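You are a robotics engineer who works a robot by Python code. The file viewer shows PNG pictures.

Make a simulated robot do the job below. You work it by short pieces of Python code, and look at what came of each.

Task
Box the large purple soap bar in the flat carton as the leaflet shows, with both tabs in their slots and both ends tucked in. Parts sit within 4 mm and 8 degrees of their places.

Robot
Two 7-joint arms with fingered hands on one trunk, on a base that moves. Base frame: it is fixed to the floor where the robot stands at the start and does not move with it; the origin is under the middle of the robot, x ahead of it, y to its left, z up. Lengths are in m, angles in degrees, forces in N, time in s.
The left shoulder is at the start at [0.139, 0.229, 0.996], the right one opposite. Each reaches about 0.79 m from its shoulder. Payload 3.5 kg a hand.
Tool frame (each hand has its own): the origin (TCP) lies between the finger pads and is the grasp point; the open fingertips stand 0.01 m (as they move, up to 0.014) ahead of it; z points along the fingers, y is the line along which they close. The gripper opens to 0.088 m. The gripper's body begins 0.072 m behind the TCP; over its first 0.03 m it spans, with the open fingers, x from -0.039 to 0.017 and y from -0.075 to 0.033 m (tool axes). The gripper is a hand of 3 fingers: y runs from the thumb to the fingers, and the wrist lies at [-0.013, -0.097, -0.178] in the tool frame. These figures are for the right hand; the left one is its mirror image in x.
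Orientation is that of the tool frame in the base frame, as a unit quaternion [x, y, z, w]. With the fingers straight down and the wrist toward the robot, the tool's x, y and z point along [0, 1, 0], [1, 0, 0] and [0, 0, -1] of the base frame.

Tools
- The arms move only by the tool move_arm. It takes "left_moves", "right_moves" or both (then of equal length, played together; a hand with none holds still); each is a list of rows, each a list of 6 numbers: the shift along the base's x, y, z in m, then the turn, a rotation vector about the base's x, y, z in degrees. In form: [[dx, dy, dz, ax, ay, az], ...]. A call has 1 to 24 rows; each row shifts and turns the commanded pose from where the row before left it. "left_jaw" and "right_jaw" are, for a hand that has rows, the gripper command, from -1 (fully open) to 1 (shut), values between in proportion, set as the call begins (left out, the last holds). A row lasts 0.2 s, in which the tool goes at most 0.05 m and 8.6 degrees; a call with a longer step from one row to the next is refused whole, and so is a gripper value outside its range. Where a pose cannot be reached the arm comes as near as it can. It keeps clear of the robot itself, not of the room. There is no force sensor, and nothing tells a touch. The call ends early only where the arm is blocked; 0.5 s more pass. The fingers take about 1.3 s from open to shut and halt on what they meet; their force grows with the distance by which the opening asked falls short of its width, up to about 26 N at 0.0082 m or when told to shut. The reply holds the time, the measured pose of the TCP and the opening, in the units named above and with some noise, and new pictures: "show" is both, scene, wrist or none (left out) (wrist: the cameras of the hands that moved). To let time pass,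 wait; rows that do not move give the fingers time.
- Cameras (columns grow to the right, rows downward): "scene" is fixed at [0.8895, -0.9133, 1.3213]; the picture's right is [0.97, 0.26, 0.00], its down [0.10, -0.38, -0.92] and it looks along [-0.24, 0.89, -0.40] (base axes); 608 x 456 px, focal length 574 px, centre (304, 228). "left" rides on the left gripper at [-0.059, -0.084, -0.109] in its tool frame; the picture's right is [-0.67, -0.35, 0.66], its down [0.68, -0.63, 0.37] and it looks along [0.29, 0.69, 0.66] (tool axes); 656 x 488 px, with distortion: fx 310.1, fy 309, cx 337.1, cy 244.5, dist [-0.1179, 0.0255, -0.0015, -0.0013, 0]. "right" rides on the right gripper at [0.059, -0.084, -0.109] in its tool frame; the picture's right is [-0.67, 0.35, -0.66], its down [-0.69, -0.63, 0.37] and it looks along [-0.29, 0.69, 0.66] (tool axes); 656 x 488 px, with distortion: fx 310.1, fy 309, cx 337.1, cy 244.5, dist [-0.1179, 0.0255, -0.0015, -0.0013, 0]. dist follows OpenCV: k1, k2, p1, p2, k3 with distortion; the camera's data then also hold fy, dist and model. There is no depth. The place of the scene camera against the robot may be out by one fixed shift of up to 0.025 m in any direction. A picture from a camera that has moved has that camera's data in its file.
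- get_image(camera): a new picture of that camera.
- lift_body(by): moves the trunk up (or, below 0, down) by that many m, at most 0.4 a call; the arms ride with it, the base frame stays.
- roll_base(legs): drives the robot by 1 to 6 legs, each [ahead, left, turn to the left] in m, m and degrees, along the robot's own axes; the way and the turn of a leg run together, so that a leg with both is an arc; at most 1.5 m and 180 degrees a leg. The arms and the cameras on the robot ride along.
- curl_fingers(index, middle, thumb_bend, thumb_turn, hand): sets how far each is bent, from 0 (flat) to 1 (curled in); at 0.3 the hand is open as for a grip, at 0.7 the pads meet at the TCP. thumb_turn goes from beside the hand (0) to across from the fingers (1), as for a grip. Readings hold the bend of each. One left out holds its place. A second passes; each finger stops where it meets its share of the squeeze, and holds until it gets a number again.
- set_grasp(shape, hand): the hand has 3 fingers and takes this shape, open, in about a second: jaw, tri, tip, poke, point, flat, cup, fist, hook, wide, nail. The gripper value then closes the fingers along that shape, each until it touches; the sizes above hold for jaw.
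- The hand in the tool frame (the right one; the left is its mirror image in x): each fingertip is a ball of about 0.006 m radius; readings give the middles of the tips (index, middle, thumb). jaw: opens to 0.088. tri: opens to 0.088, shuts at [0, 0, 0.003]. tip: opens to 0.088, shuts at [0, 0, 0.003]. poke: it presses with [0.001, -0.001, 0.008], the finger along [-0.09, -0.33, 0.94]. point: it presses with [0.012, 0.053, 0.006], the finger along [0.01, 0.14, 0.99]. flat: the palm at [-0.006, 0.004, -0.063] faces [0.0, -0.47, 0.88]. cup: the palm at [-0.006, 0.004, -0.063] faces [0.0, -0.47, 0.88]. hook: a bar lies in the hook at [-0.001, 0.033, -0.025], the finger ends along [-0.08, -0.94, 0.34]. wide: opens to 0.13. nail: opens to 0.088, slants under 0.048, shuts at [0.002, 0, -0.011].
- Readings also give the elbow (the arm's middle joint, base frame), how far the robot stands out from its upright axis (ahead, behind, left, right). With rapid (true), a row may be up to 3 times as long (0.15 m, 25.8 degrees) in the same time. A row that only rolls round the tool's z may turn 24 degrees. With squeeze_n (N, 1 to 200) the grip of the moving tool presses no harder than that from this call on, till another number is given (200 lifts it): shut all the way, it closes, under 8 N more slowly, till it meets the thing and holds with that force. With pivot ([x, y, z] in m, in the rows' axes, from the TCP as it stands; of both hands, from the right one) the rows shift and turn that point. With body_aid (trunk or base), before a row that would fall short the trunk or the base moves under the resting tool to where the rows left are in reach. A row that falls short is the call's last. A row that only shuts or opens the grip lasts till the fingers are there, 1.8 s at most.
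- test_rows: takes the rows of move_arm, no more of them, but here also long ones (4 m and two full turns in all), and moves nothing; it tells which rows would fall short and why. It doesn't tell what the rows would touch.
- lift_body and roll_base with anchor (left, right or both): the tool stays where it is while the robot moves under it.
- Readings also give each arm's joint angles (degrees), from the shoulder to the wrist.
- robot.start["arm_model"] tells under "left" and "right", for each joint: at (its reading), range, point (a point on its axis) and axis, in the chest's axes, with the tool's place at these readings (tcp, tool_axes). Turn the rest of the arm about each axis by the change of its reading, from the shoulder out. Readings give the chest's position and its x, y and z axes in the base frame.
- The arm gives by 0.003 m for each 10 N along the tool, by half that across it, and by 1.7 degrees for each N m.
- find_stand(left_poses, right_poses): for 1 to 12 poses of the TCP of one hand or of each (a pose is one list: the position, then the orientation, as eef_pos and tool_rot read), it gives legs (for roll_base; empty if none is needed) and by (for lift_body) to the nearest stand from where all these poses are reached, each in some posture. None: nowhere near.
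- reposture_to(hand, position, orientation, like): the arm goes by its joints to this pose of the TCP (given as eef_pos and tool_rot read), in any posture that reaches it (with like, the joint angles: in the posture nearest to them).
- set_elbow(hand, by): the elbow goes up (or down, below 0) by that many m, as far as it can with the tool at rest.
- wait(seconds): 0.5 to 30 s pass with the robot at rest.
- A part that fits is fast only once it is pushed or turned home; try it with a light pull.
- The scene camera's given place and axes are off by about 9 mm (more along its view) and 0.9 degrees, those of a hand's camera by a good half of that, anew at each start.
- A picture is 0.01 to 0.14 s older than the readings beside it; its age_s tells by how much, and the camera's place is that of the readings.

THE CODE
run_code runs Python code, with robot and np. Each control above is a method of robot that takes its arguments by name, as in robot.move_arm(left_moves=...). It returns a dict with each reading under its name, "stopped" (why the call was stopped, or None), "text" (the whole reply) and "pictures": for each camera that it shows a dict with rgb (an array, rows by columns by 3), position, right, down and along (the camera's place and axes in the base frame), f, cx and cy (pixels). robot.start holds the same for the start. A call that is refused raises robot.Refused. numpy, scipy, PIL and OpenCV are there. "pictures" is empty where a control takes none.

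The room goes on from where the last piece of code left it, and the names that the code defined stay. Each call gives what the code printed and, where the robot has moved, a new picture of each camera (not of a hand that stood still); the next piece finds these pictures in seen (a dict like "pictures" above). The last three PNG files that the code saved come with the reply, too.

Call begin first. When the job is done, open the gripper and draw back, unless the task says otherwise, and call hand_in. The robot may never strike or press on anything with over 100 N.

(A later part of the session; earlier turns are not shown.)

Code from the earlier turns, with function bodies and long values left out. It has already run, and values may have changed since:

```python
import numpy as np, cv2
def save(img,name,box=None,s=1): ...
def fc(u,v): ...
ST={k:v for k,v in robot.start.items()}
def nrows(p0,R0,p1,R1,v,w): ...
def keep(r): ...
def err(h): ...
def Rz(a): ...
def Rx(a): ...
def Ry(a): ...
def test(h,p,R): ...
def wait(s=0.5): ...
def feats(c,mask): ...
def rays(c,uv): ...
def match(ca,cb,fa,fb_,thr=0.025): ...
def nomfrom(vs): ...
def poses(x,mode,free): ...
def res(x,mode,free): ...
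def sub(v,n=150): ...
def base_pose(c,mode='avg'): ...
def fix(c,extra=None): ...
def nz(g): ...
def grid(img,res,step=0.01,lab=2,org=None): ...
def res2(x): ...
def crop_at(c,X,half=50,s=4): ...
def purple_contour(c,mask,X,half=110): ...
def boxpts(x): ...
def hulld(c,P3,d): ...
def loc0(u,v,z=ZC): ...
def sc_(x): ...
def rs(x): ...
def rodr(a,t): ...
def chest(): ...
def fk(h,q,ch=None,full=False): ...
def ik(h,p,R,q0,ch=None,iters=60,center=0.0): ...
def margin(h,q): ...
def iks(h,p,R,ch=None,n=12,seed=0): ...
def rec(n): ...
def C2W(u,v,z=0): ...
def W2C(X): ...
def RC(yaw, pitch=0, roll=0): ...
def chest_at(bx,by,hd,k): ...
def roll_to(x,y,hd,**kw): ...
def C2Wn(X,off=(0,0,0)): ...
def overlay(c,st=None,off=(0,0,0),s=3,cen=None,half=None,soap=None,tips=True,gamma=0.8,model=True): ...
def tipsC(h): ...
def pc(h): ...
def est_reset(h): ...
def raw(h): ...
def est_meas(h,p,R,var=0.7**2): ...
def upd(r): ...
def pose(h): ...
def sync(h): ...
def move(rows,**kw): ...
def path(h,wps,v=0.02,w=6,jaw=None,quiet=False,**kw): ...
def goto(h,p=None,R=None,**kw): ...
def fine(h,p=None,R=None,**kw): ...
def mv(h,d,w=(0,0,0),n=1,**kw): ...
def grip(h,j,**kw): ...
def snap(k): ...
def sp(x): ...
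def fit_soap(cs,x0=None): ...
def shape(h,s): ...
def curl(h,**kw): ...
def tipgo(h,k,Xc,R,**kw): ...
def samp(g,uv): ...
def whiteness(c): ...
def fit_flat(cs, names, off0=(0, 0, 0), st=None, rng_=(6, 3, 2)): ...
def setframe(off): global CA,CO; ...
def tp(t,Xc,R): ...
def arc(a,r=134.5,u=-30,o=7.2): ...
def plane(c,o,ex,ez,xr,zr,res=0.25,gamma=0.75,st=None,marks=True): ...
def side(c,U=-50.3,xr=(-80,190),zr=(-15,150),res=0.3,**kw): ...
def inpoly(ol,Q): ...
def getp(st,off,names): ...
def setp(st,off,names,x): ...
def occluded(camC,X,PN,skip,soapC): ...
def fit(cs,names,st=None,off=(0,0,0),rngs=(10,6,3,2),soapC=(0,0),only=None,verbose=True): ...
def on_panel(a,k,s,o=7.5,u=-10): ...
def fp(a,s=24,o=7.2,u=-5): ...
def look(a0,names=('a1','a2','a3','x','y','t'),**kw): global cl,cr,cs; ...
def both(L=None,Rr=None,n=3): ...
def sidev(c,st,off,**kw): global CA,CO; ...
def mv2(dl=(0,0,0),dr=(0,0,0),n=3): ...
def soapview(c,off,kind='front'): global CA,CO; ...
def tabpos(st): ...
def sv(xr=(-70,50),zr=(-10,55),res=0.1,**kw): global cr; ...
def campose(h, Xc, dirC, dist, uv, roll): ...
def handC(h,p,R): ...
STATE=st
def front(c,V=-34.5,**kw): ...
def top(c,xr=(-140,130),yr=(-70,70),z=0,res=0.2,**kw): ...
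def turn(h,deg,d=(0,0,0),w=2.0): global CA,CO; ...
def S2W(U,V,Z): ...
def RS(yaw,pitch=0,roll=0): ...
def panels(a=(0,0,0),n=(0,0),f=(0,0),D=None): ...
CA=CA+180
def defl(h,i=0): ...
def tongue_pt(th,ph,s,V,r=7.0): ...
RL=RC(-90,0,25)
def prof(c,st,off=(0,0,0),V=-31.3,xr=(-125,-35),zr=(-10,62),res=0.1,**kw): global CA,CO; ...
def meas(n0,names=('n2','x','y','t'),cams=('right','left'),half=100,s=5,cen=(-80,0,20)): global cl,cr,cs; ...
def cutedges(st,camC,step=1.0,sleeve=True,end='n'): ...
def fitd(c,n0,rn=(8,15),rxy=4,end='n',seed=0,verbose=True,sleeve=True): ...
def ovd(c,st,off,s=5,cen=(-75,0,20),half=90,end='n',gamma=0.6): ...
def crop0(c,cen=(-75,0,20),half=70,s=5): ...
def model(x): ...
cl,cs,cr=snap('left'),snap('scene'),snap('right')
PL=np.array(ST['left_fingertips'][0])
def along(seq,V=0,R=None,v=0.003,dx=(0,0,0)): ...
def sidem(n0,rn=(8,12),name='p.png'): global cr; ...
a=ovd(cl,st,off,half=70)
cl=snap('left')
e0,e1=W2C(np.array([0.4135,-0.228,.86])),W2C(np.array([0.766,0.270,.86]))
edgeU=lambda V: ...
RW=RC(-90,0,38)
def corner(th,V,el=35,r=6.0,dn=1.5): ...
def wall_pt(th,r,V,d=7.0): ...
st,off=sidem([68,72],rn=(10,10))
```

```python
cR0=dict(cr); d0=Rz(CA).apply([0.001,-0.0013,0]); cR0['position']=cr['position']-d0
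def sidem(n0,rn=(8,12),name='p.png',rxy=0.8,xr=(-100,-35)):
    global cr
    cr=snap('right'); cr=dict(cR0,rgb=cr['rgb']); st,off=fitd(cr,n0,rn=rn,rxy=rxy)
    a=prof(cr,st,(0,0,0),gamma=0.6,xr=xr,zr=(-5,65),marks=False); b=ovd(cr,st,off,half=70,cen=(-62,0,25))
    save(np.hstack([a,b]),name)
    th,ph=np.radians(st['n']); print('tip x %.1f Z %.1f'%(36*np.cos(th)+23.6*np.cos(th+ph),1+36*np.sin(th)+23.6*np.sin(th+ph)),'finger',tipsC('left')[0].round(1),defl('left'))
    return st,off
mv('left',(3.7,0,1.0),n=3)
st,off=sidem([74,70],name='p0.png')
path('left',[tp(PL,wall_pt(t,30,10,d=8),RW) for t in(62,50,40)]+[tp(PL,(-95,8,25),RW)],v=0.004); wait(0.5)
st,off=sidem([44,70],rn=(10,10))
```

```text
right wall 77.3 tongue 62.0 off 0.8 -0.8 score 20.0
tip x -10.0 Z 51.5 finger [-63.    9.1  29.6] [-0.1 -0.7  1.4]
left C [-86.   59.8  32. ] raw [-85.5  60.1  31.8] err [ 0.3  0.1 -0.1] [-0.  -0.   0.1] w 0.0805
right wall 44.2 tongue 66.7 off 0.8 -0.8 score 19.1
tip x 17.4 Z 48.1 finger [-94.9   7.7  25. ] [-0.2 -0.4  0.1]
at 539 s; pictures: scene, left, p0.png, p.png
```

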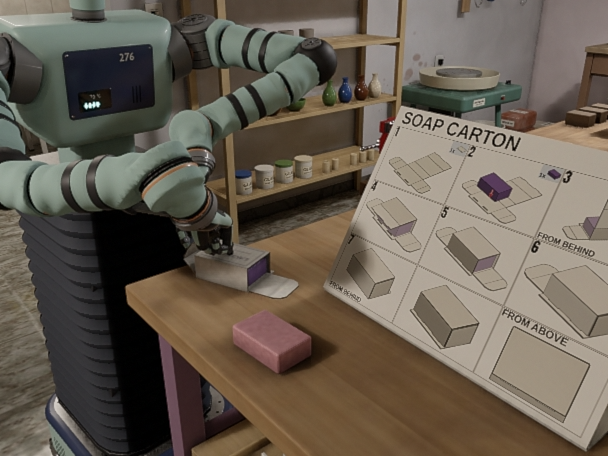

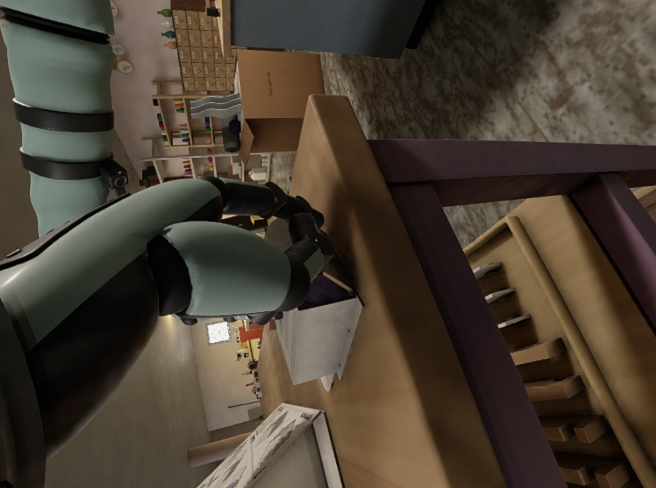

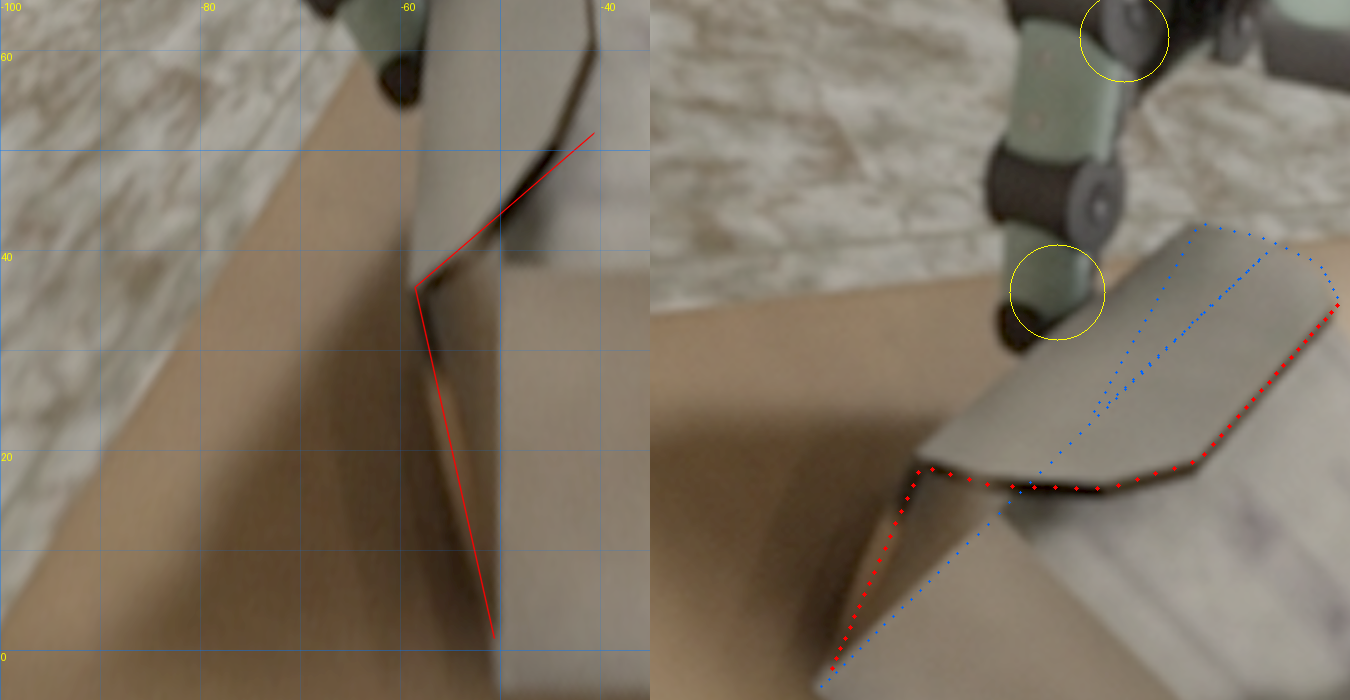

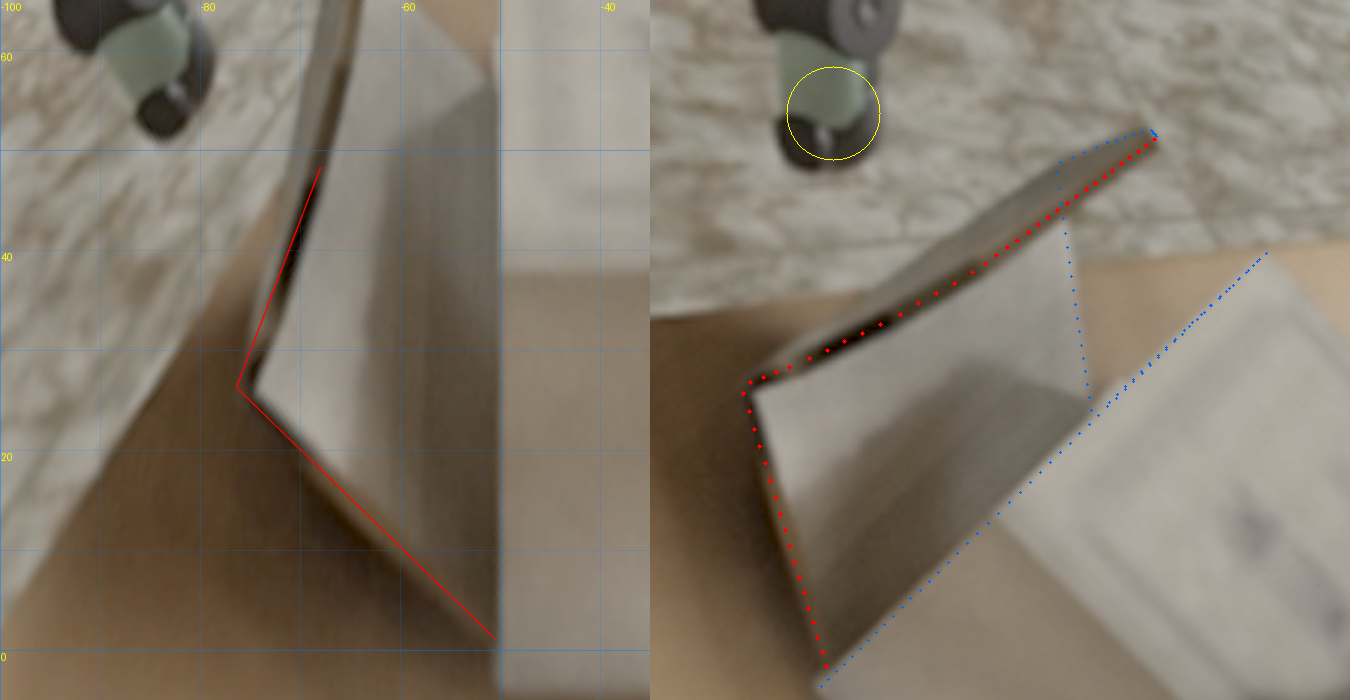

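```python
from scipy.optimize import brentq
def solve(b,s,r=7.0):
    L=np.hypot(s,r); d=np.hypot(b[0],b[1]-1); g=np.arctan2(b[1]-1,b[0])
    cs_=(36**2+d*d-L*L)/(2*36*d)
    if abs(cs_)>1: return None
    th=g-np.arccos(cs_); H=np.array([36*np.cos(th),1+36*np.sin(th)]); v=b-H
    al=np.arctan2(v[1],v[0])%(2*np.pi)+np.arctan2(r,s); return np.degrees(th),np.degrees(al-th),np.degrees(al)
def simul(B,mu,kw=1.0,th0=45,ph0=67,s0=None):
    B=np.array(B,float); P_=np.vstack([np.linspace(B[i],B[i+1],41)[1:] for i in range(len(B)-1)])
    s=s0; al=th0+ph0; out=[]
    def ratio(b,s):
        q=solve(b,s)
        if q is None: return None
        th,ph,_=q; mt=np.clip((ph-ph0)/41,1e-3,1); mw=kw*np.clip((th-th0)/33,-1,1); Fn=mt/s
        return (mw-Fn*(s+36*np.cos(np.radians(ph))))/(36*np.sin(np.radians(ph)))/Fn
    for i,b in enumerate(P_):
        for _ in range(2):
            q=solve(b,s)
            if q is None: break
            s-=6*np.radians(q[2]-al)*0.6; al+=(q[2]-al)*0.6
        for _ in range(400):
            r_=ratio(b,s)
            if r_ is None: s+=0.02
            elif r_>mu: s+=0.02
            elif r_<-mu: s-=0.02
            else: break
        q=solve(b,s); al=q[2]
        if i%40==39:
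            t,a=np.radians([q[0],q[2]]); out.append('(%.0f,%.0f s%.0f T %.1f,%.1f)'%(q[0],q[1],s,36*np.cos(t)+23.6*np.cos(a),1+36*np.sin(t)+23.6*np.sin(a)))
    return ' '.join(out)
xz=lambda th,ph,s:(lambda X:np.array([-50.6-X[0],X[2]]))(tongue_pt(th,ph,s,0))
for seq in ([(45,67,15),(46,80,13.6),(46,95,12),(46,112,10.3),(52,112,9.7),(60,110,9),(66,106,8.8)],
            [(45,67,18),(46,80,16.6),(45,95,15),(44,112,13.3),(50,112,12.7),(56,111,12),(61,108,11.8)]):
    B=[xz(*q) for q in seq]; print(np.round(B,1).tolist())
    for mu,kw in((0.15,1),(0.3,1),(0.45,1),(0.3,1.6),(0.15,1.6)): print(mu,kw,simul(B,mu,kw,s0=seq[0][2]))
```

```text
[[26.3, 43.0], [22.7, 42.0], [20.1, 39.9], [18.1, 37.2], [14.8, 38.8], [10.4, 40.6], [6.9, 42.0]]
0.15 1 (51,72 s11 T 10.0,48.8) (57,82 s5 T 1.3,46.6) (47,112 s9 T 2.3,35.6) (51,112 s10 T -0.0,36.0) (57,109 s11 T -3.5,36.7) (63,106 s11 T -6.8,37.6)
0.3 1 (50,73 s11 T 10.1,48.3) (51,91 s9 T 4.2,43.5) (50,115 s7 T 0.2,34.7) (55,114 s7 T -2.7,34.9) (62,111 s7 T -6.8,35.4) (68,107 s7 T -10.2,36.5)
0.45 1 (48,76 s12 T 10.5,47.3) (48,94 s11 T 5.7,42.4) (47,113 s9 T 2.2,35.6) (53,113 s9 T -1.3,35.6) (61,110 s8 T -5.8,36.1) (67,106 s8 T -9.2,37.0)
0.3 1.6 (49,76 s12 T 10.4,47.6) (49,93 s10 T 5.2,42.7) (48,113 s9 T 1.6,35.4) (54,113 s8 T -1.9,35.4) (60,110 s9 T -5.4,36.2) (66,106 s9 T -8.5,37.2)
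0.15 1.6 (50,74 s12 T 10.2,48.2) (52,90 s8 T 3.5,44.0) (47,112 s10 T 2.5,35.7) (50,111 s11 T 0.6,36.1) (55,109 s13 T -1.9,36.8) (58,107 s15 T -3.6,37.6)
[[25.2, 45.8], [20.9, 44.4], [18.5, 41.5], [16.6, 37.8], [13.2, 39.2], [10.0, 40.4], [7.2, 41.6]]
0.15 1 (51,72 s14 T 9.7,48.7) (57,83 s8 T 1.9,46.5) (48,113 s10 T 1.5,35.5) (52,112 s11 T -0.7,35.7) (56,111 s12 T -2.9,36.1) (61,108 s12 T -5.7,37.0)
0.3 1 (50,74 s14 T 9.9,48.3) (51,90 s11 T 4.4,43.9) (49,113 s9 T 0.9,35.4) (55,114 s9 T -2.6,35.2) (61,112 s8 T -5.8,35.2) (66,109 s8 T -8.6,36.2)
0.45 1 (49,76 s15 T 10.3,47.5) (47,93 s13 T 6.2,42.6) (46,112 s12 T 3.1,35.7) (52,112 s11 T -0.4,35.8) (57,111 s11 T -3.7,36.0) (62,108 s11 T -6.5,36.9)
0.3 1.6 (49,76 s15 T 10.3,47.6) (49,92 s13 T 5.6,43.0) (47,112 s11 T 2.4,35.7) (53,112 s11 T -1.1,35.7) (58,111 s10 T -4.4,35.8) (63,108 s10 T -7.2,36.7)
0.15 1.6 (50,74 s15 T 10.0,48.1) (52,89 s11 T 3.9,44.4) (48,113 s10 T 1.8,35.6) (51,112 s12 T 0.1,35.8) (54,111 s14 T -1.5,36.2) (57,109 s15 T -3.1,37.1)
at 539 s; pictures: none, as the robot has not moved
```

```python
RI=RC(-90,10,22); DX=(0.8,0,0)
path('left',[tp(PL,(-98,4,45),RI)],v=0.005,w=3)
fine('left',*tp(PL,tongue_pt(45,67,17,0,r=12)+DX,RI),v=0.004); print(np.round(ST['left_joint angles']),tipsC('left').round(1))
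along([(45,67,17),(45,80,15.6),(44,95,14),(43,106,12.9)],R=RI,v=0.0015,dx=DX)
st,off=sidem([46,102],rn=(8,14))
```

```text
left C [-87.2  55.4  40.6] raw [-86.7  55.2  41. ] err [ 0.3 -0.2  0.2] [ 0.  -0.1  0.1] w 0.0805
left C [-69.6  51.6  42.1] raw [-69.7  51.6  42. ] err [-0. -0. -0.] [-0.  0. -0.] w 0.0805
[ 87.  46. -92. 119.  38. -49.  59.] [[-80.2  -0.4  46.9]
 [-80.2  65.9  88.1]
 [-92.1  28.   61.7]]
left C [-58.2  51.3  33.7] raw [-58.1  50.4  34.1] err [-0.  -0.3  0.1] [-0.   0.1 -0.1] w 0.0
right wall 45.4 tongue 97.5 off 0.8 -0.8 score 19.4
tip x 6.4 Z 40.9 finger [-67.9  -3.2  38.5] [ 0.8 -2.9  0.2]
at 546 s; pictures: scene, left, p.png
```

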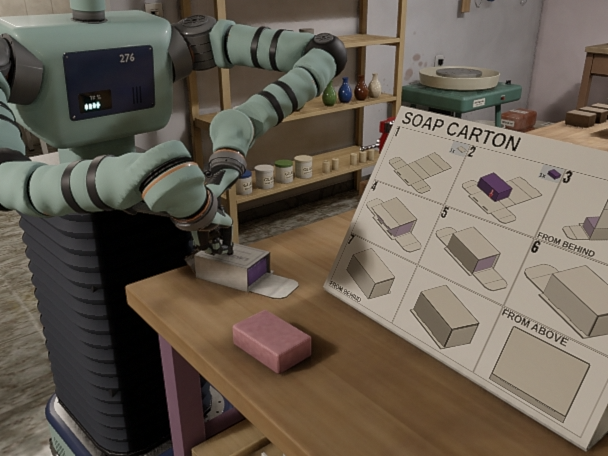

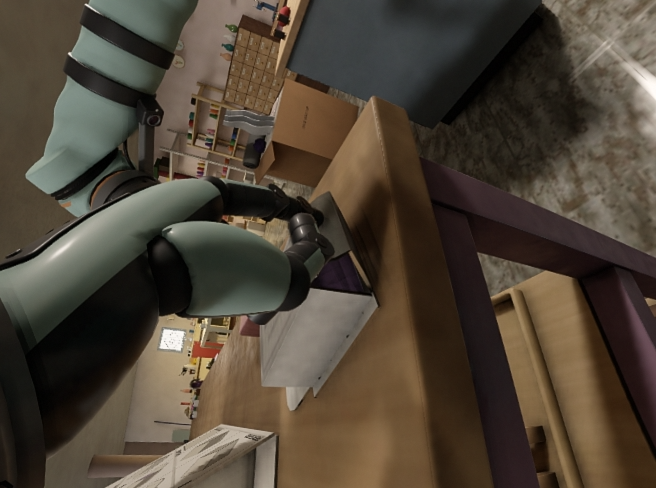

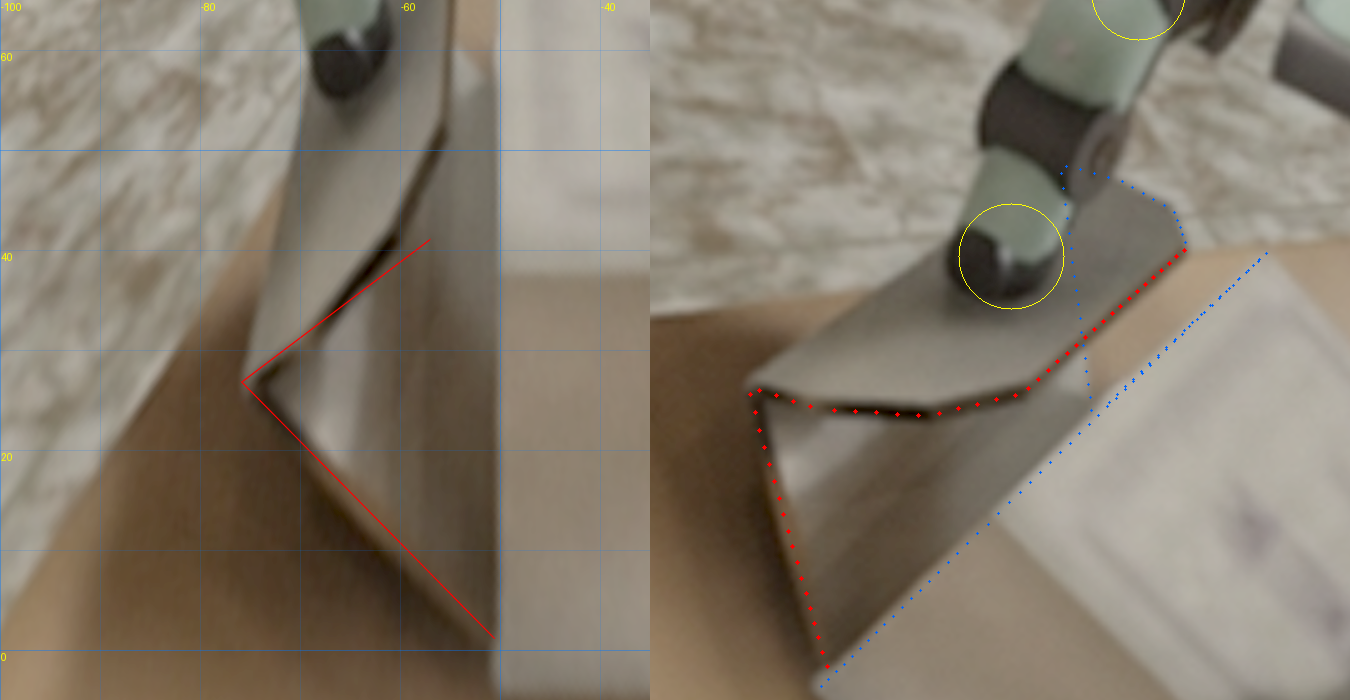

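```python
mv('left',(1.0,0,-3.0),n=3)
st,off=sidem([46,110],rn=(6,10))
cl=snap('left'); s2,o2=fitd(cl,st['n'],rn=(5,8)); save(ovd(cl,s2,o2,half=70,s=6,cen=(-58,10,25)),'l.png')
```

```text
right wall 42.6 tongue 103.8 off 0.8 -0.7 score 20.5
tip x 6.8 Z 38.4 finger [-68.8  -1.   37.2] [-0.8 -0.8  1.4]
left wall 41.8 tongue 110.6 off 4.0 -1.1 score 25.4
at 547 s; pictures: scene, p.png, l.png
```

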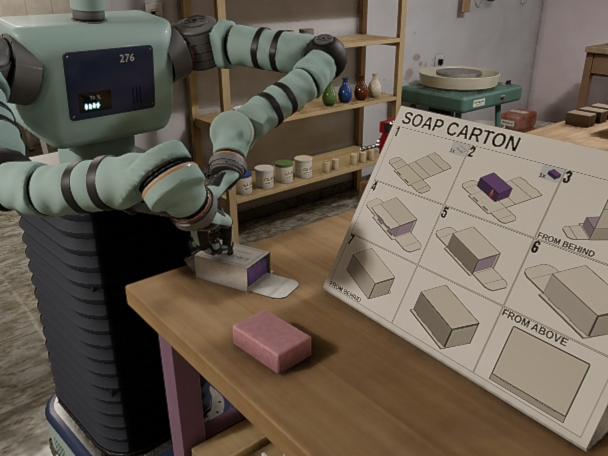

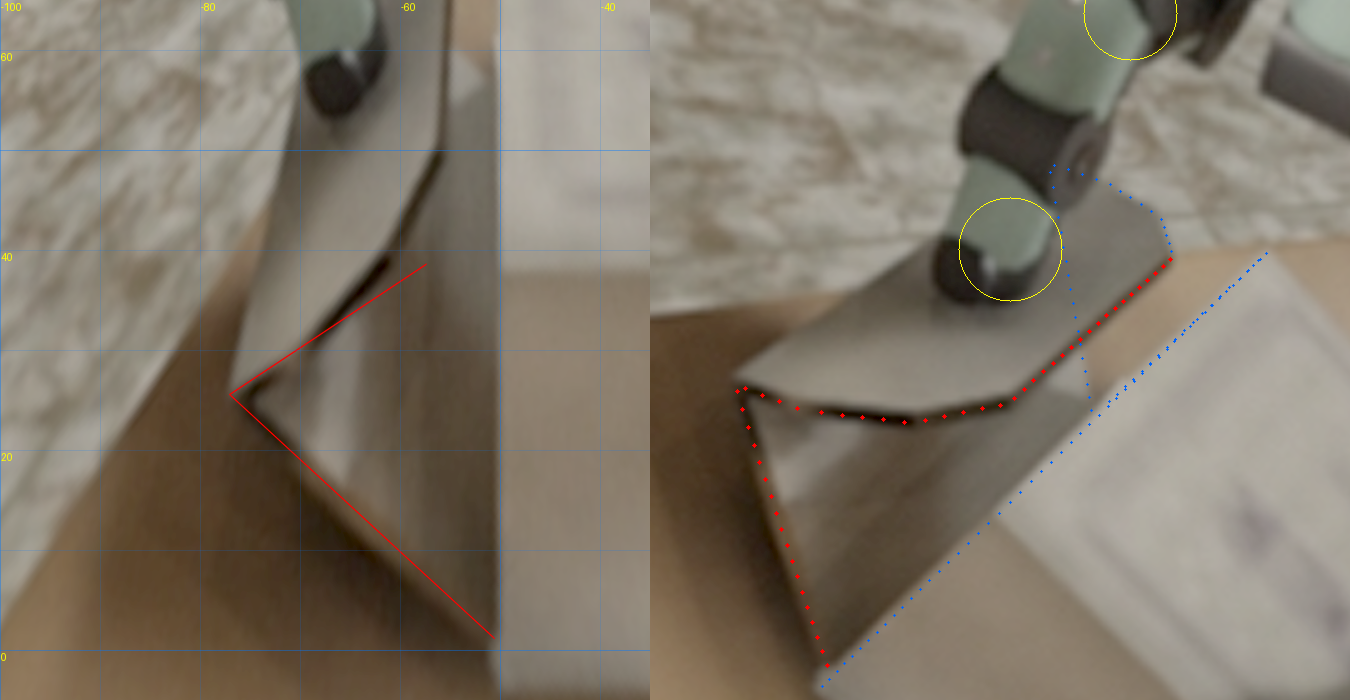

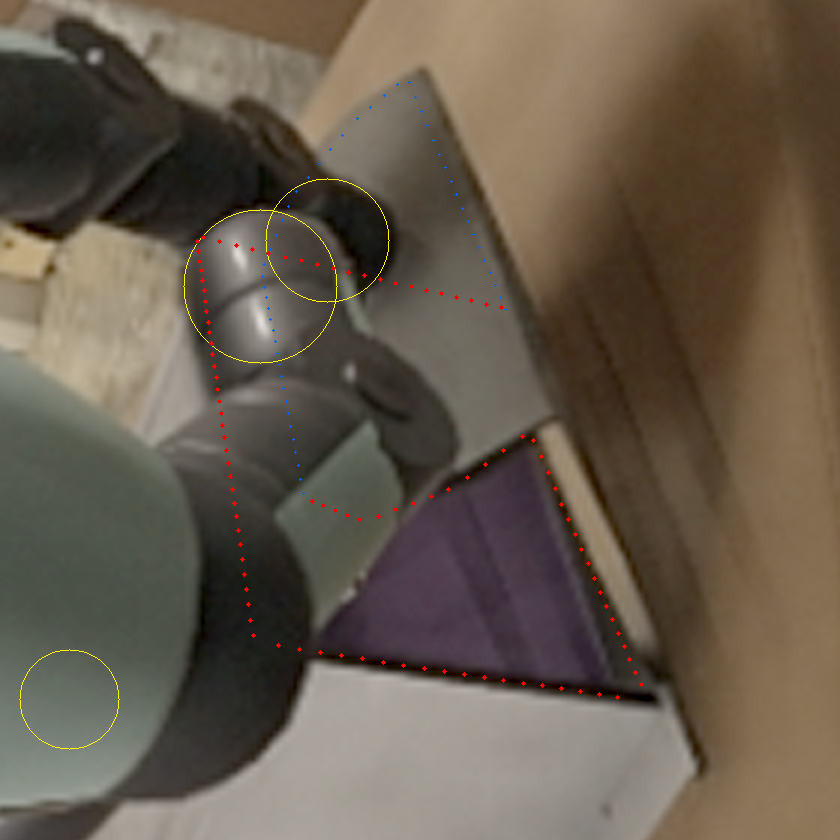

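```python
mv('left',(3.5,0,-0.8),n=3)
st,off=sidem([46,110],rn=(6,10))
```

```text
right wall 46.1 tongue 119.0 off 0.8 -0.8 score 13.9
tip x 2.2 Z 33.0 finger [-64.5  -1.5  35.9] [ 0.3 -1.5  0.8]
at 548 s; pictures: scene, right, left, p.png
```

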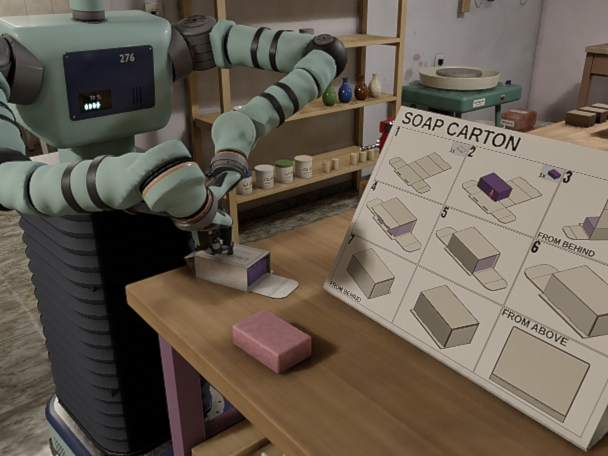

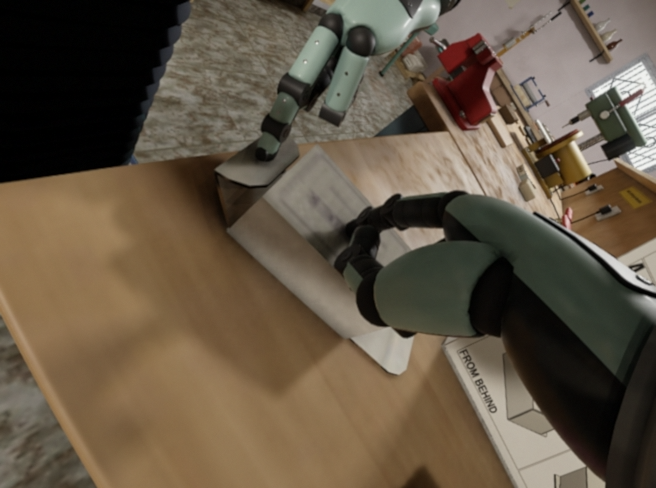

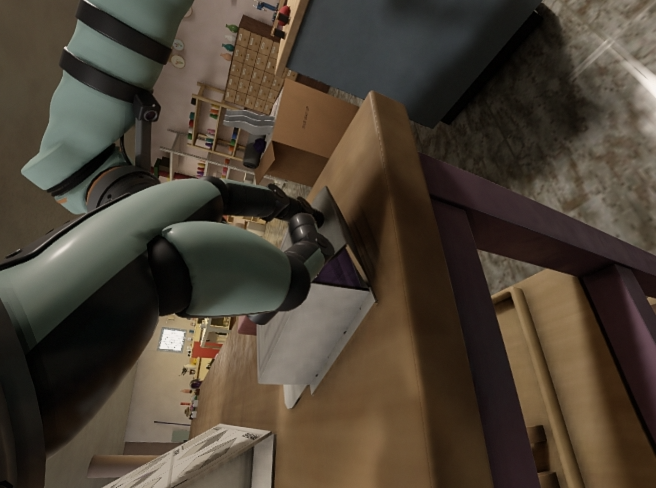

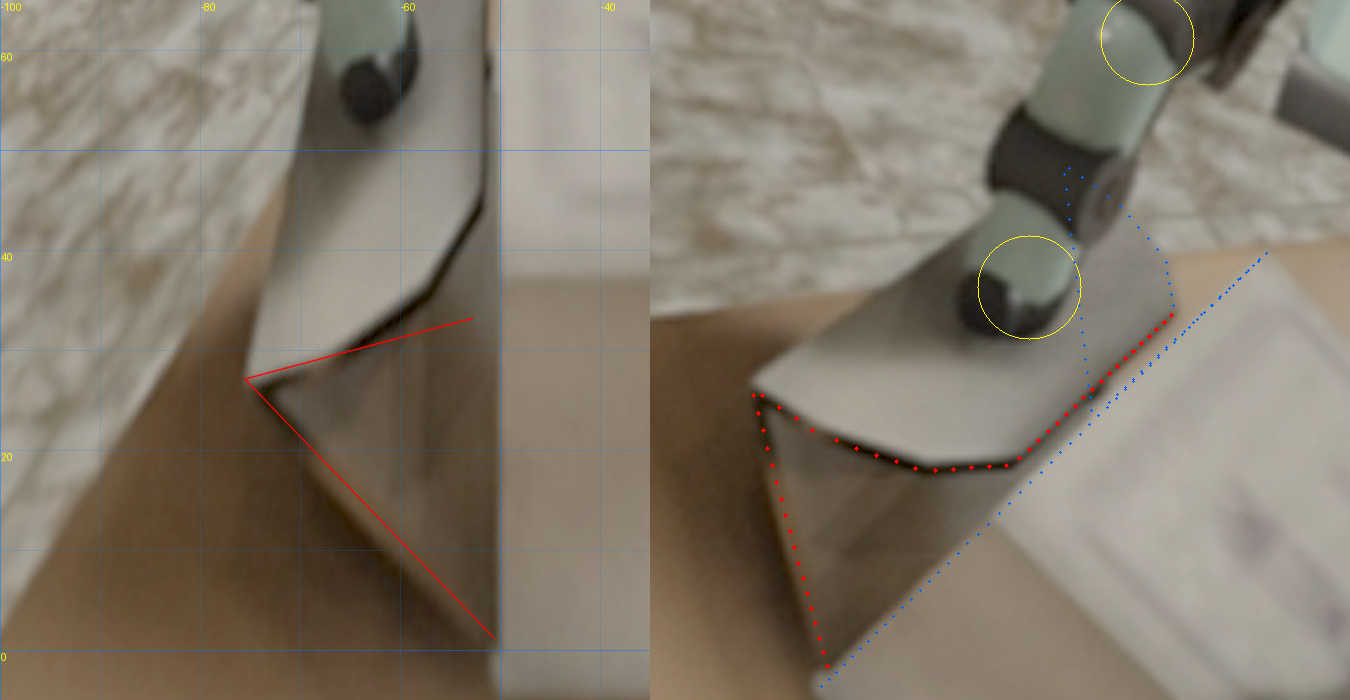

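```python
mv('left',(0.7,0,1.3),n=2); mv('left',(3.2,0,1.7),n=3)
st,off=sidem([54,113],rn=(6,10))
```

```text
right wall 51.8 tongue 122.4 off -0.8 -0.8 score 7.8
tip x -1.2 Z 31.7 finger [-60.7  -0.7  38.5] [ 0.5 -0.5  0.1]
at 551 s; pictures: scene, left, p.png
```

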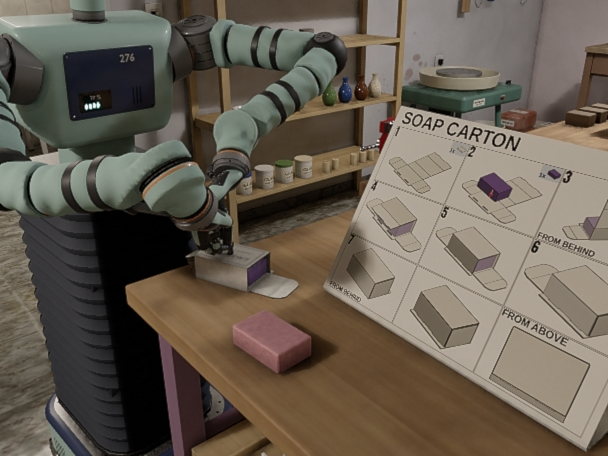

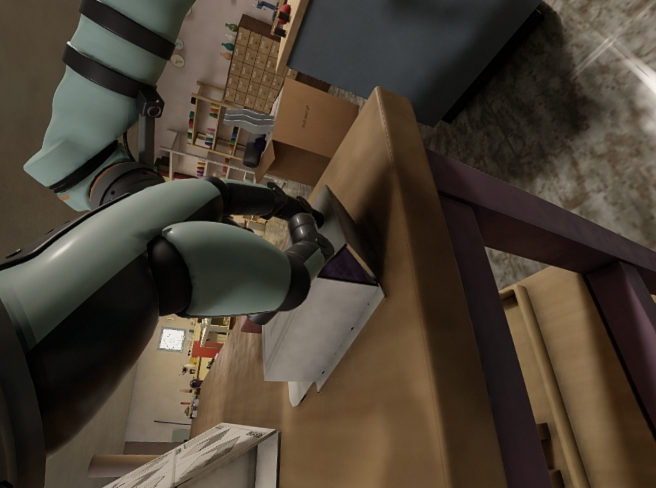

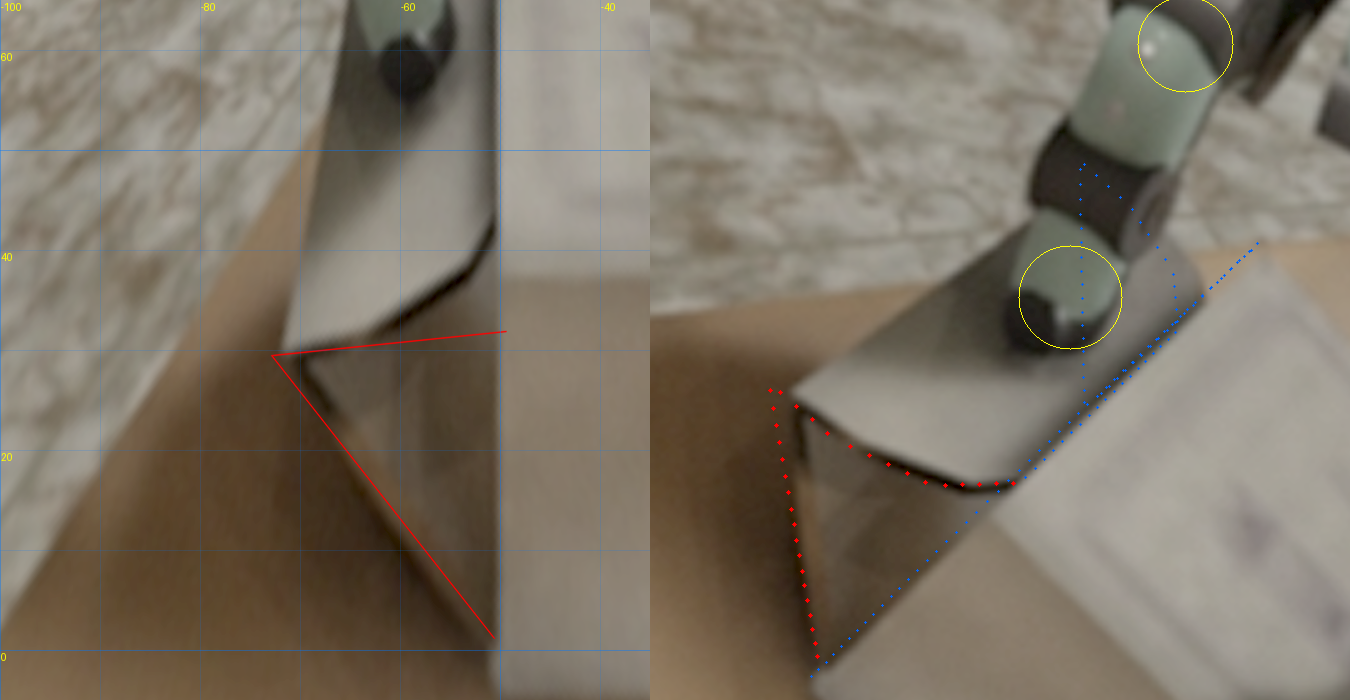

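```python
mv('left',(0.8,0,1.5),n=2); mv('left',(3.2,0,1.6),n=3)
def sidep(name='p.png',xr=(-100,-35)):
    global cr
    cr=snap('right'); cr=dict(cR0,rgb=cr['rgb'])
    a=prof(cr,None,(0,0,0),gamma=0.6,xr=xr,zr=(-5,65),marks=False); b=overlay(cr,s=5,model=False,gamma=0.6,cen=C2W(-62,0,25),half=70)
    print('finger',tipsC('left')[0].round(1),defl('left')); im=np.hstack([a,b]); save(im,name); return im
sidep('p0.png')
mv('left',(0.5,0,3),n=3); mv('left',(-2,0,8),n=3); wait(0.5)
_=sidep()
```

```text
finger [-56.8  -1.2  41.3] [ 0.3 -0.7 -0.2]
finger [-58.   -0.9  52.1] [ 0.3 -0.7 -0.2]
at 555 s; pictures: scene, right, left, p0.png, p.png
```

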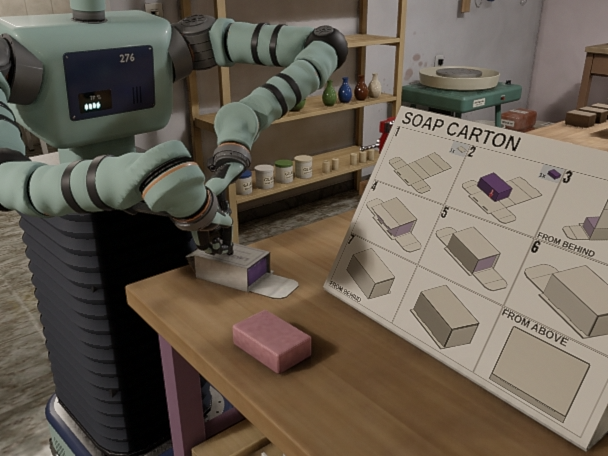

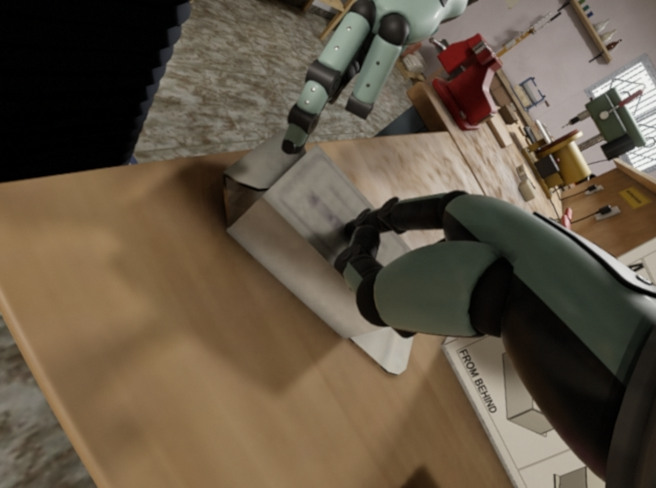

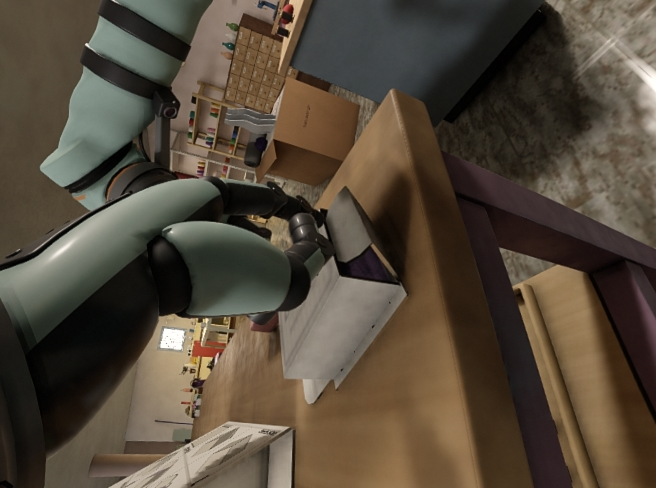

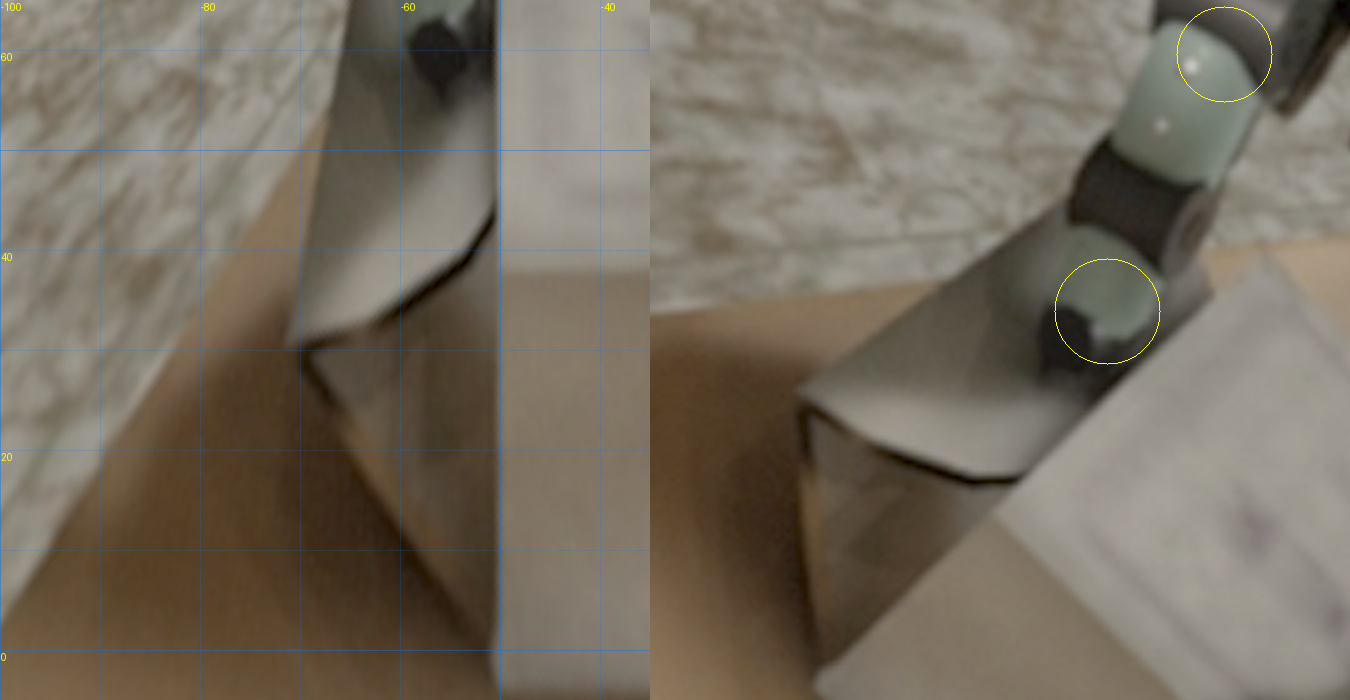

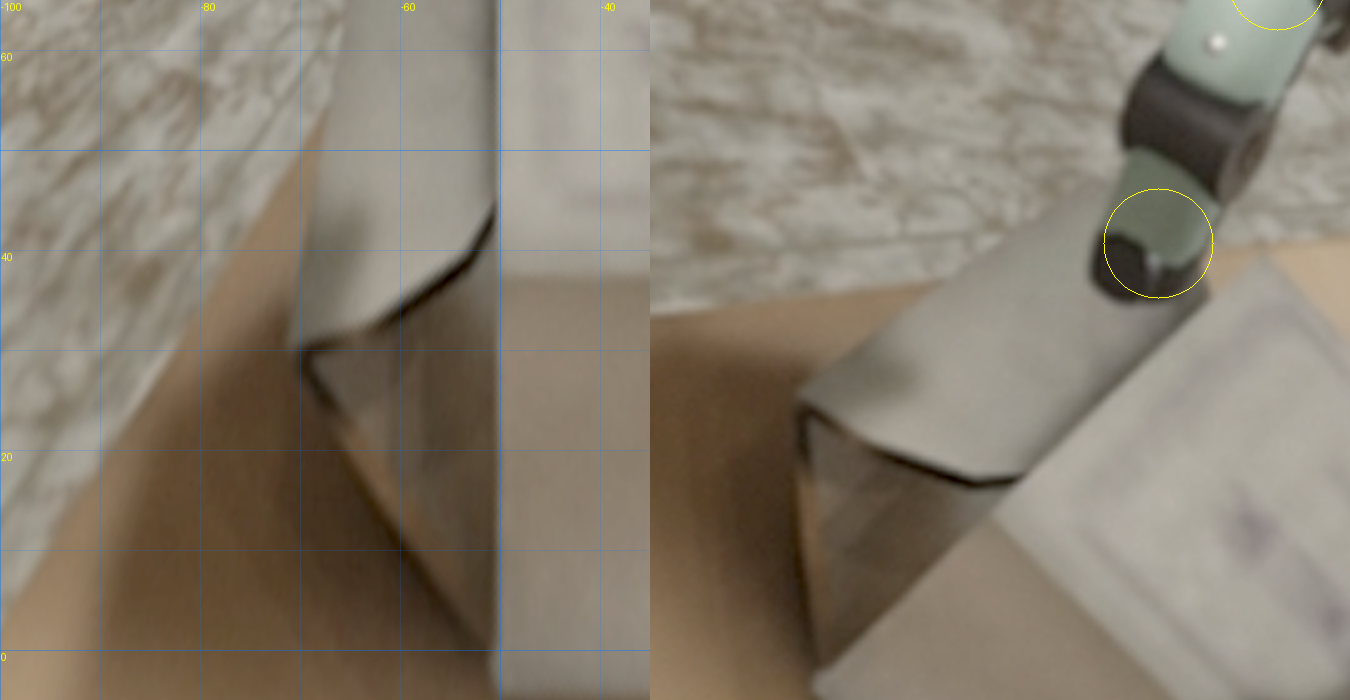

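```python
path('left',[tp(PL,(-85,2,54),RI),tp(PL,(-92,2,35),RW)],v=0.005,w=3)
fine('left',*tp(PL,wall_pt(56,29,0,d=12)+DX,RW),v=0.004)
path('left',[tp(PL,wall_pt(t,29,0)+DX,RW) for t in(56,63,70,78)],v=0.0015)
_=sidep()
cs=snap('scene'); save(overlay(cs,dict(STATE,n=[78,98]),s=8,cen=C2W(20,0,20),half=55),'s.png')
```

```text
left C [-83.9  53.   42.5] raw [-84.6  52.4  42.9] err [-0.8 -0.4  0.4] [-0.1 -0.2  0.1] w 0.0808
left C [-67.2  51.5  25.4] raw [-67.2  51.3  25.4] err [-0.  -0.1 -0. ] [ 0.  0. -0.] w 0.0808
left C [-54.2  51.8  34.8] raw [-55.1  52.3  34. ] err [-0.3  0.2 -0.3] [ 0.1  0.1 -0.1] w 0.0001
finger [-65.   -1.1  27.1] [-1.9 -1.3 -0.5]
at 564 s; pictures: scene, right, left, p.png, s.png
```

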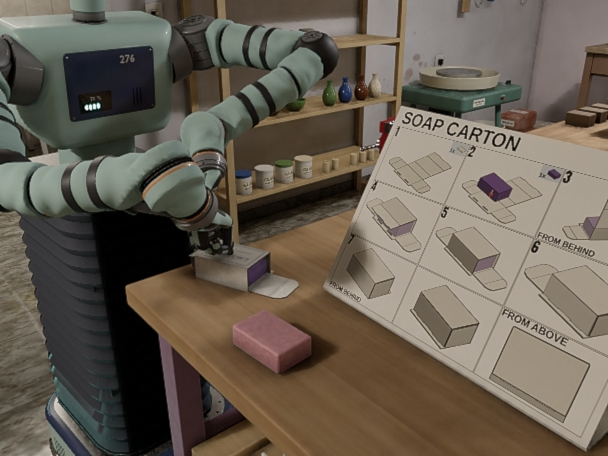

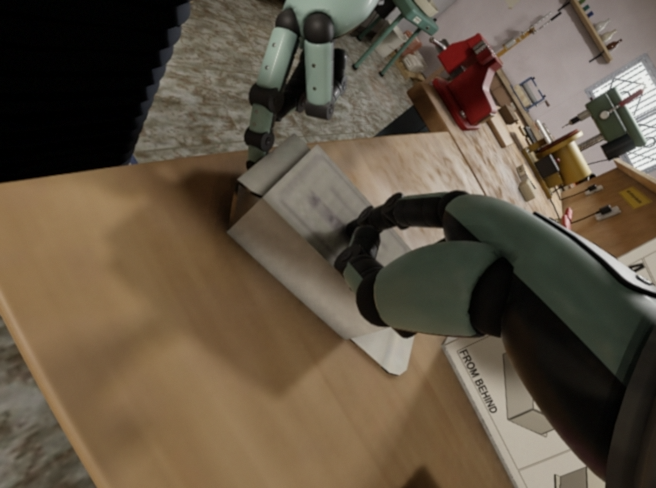

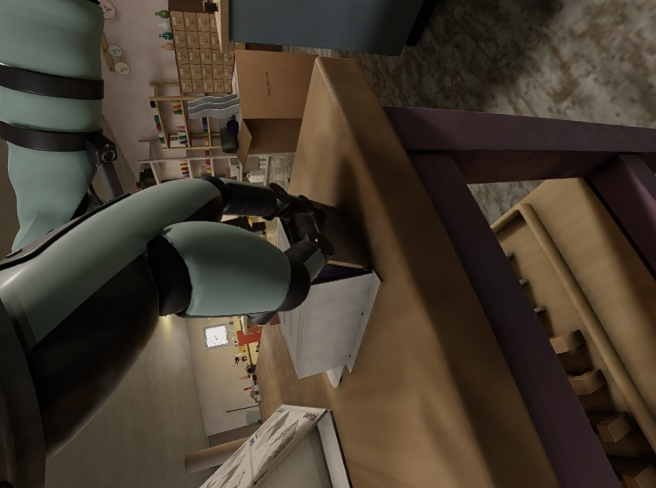

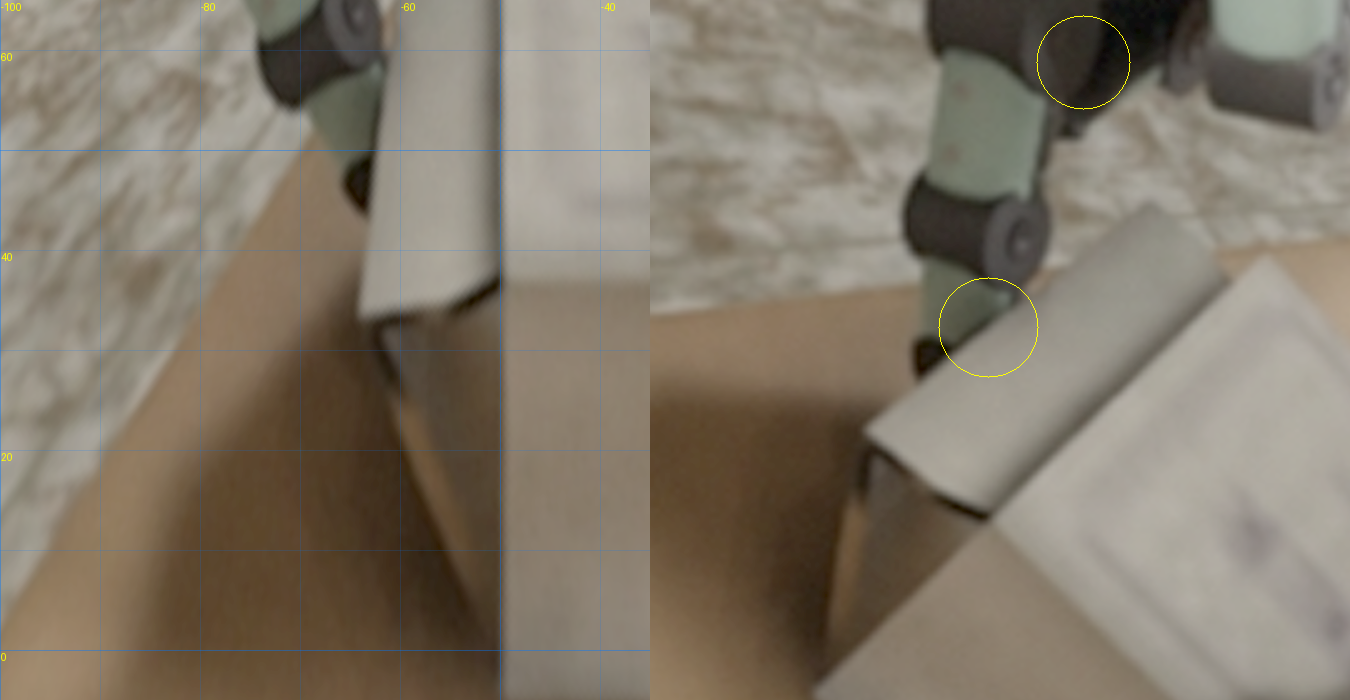

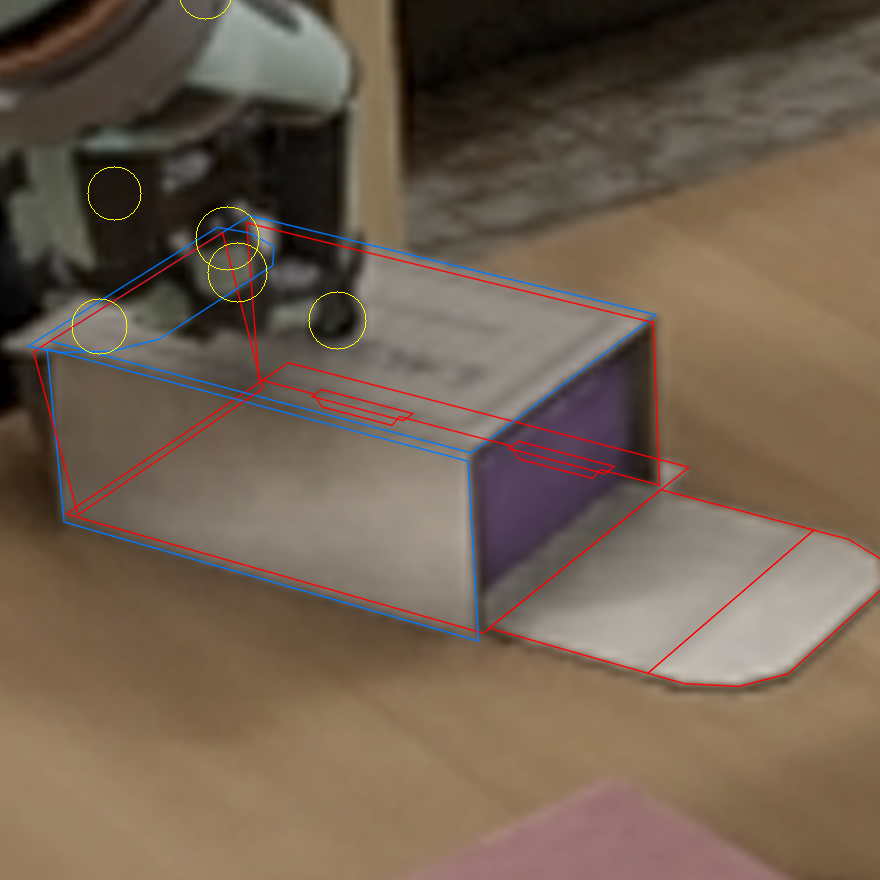

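```python
cs_ref=cs
mv('left',(6,0,1.0),n=5)
_=sidep(); print(defl('right'))
```

```text
finger [-57.7  -1.6  28.1] [-0.4 -1.8 -0.2]
[ 0.4 -0.4  0.9]
at 565 s; pictures: scene, left, p.png
```

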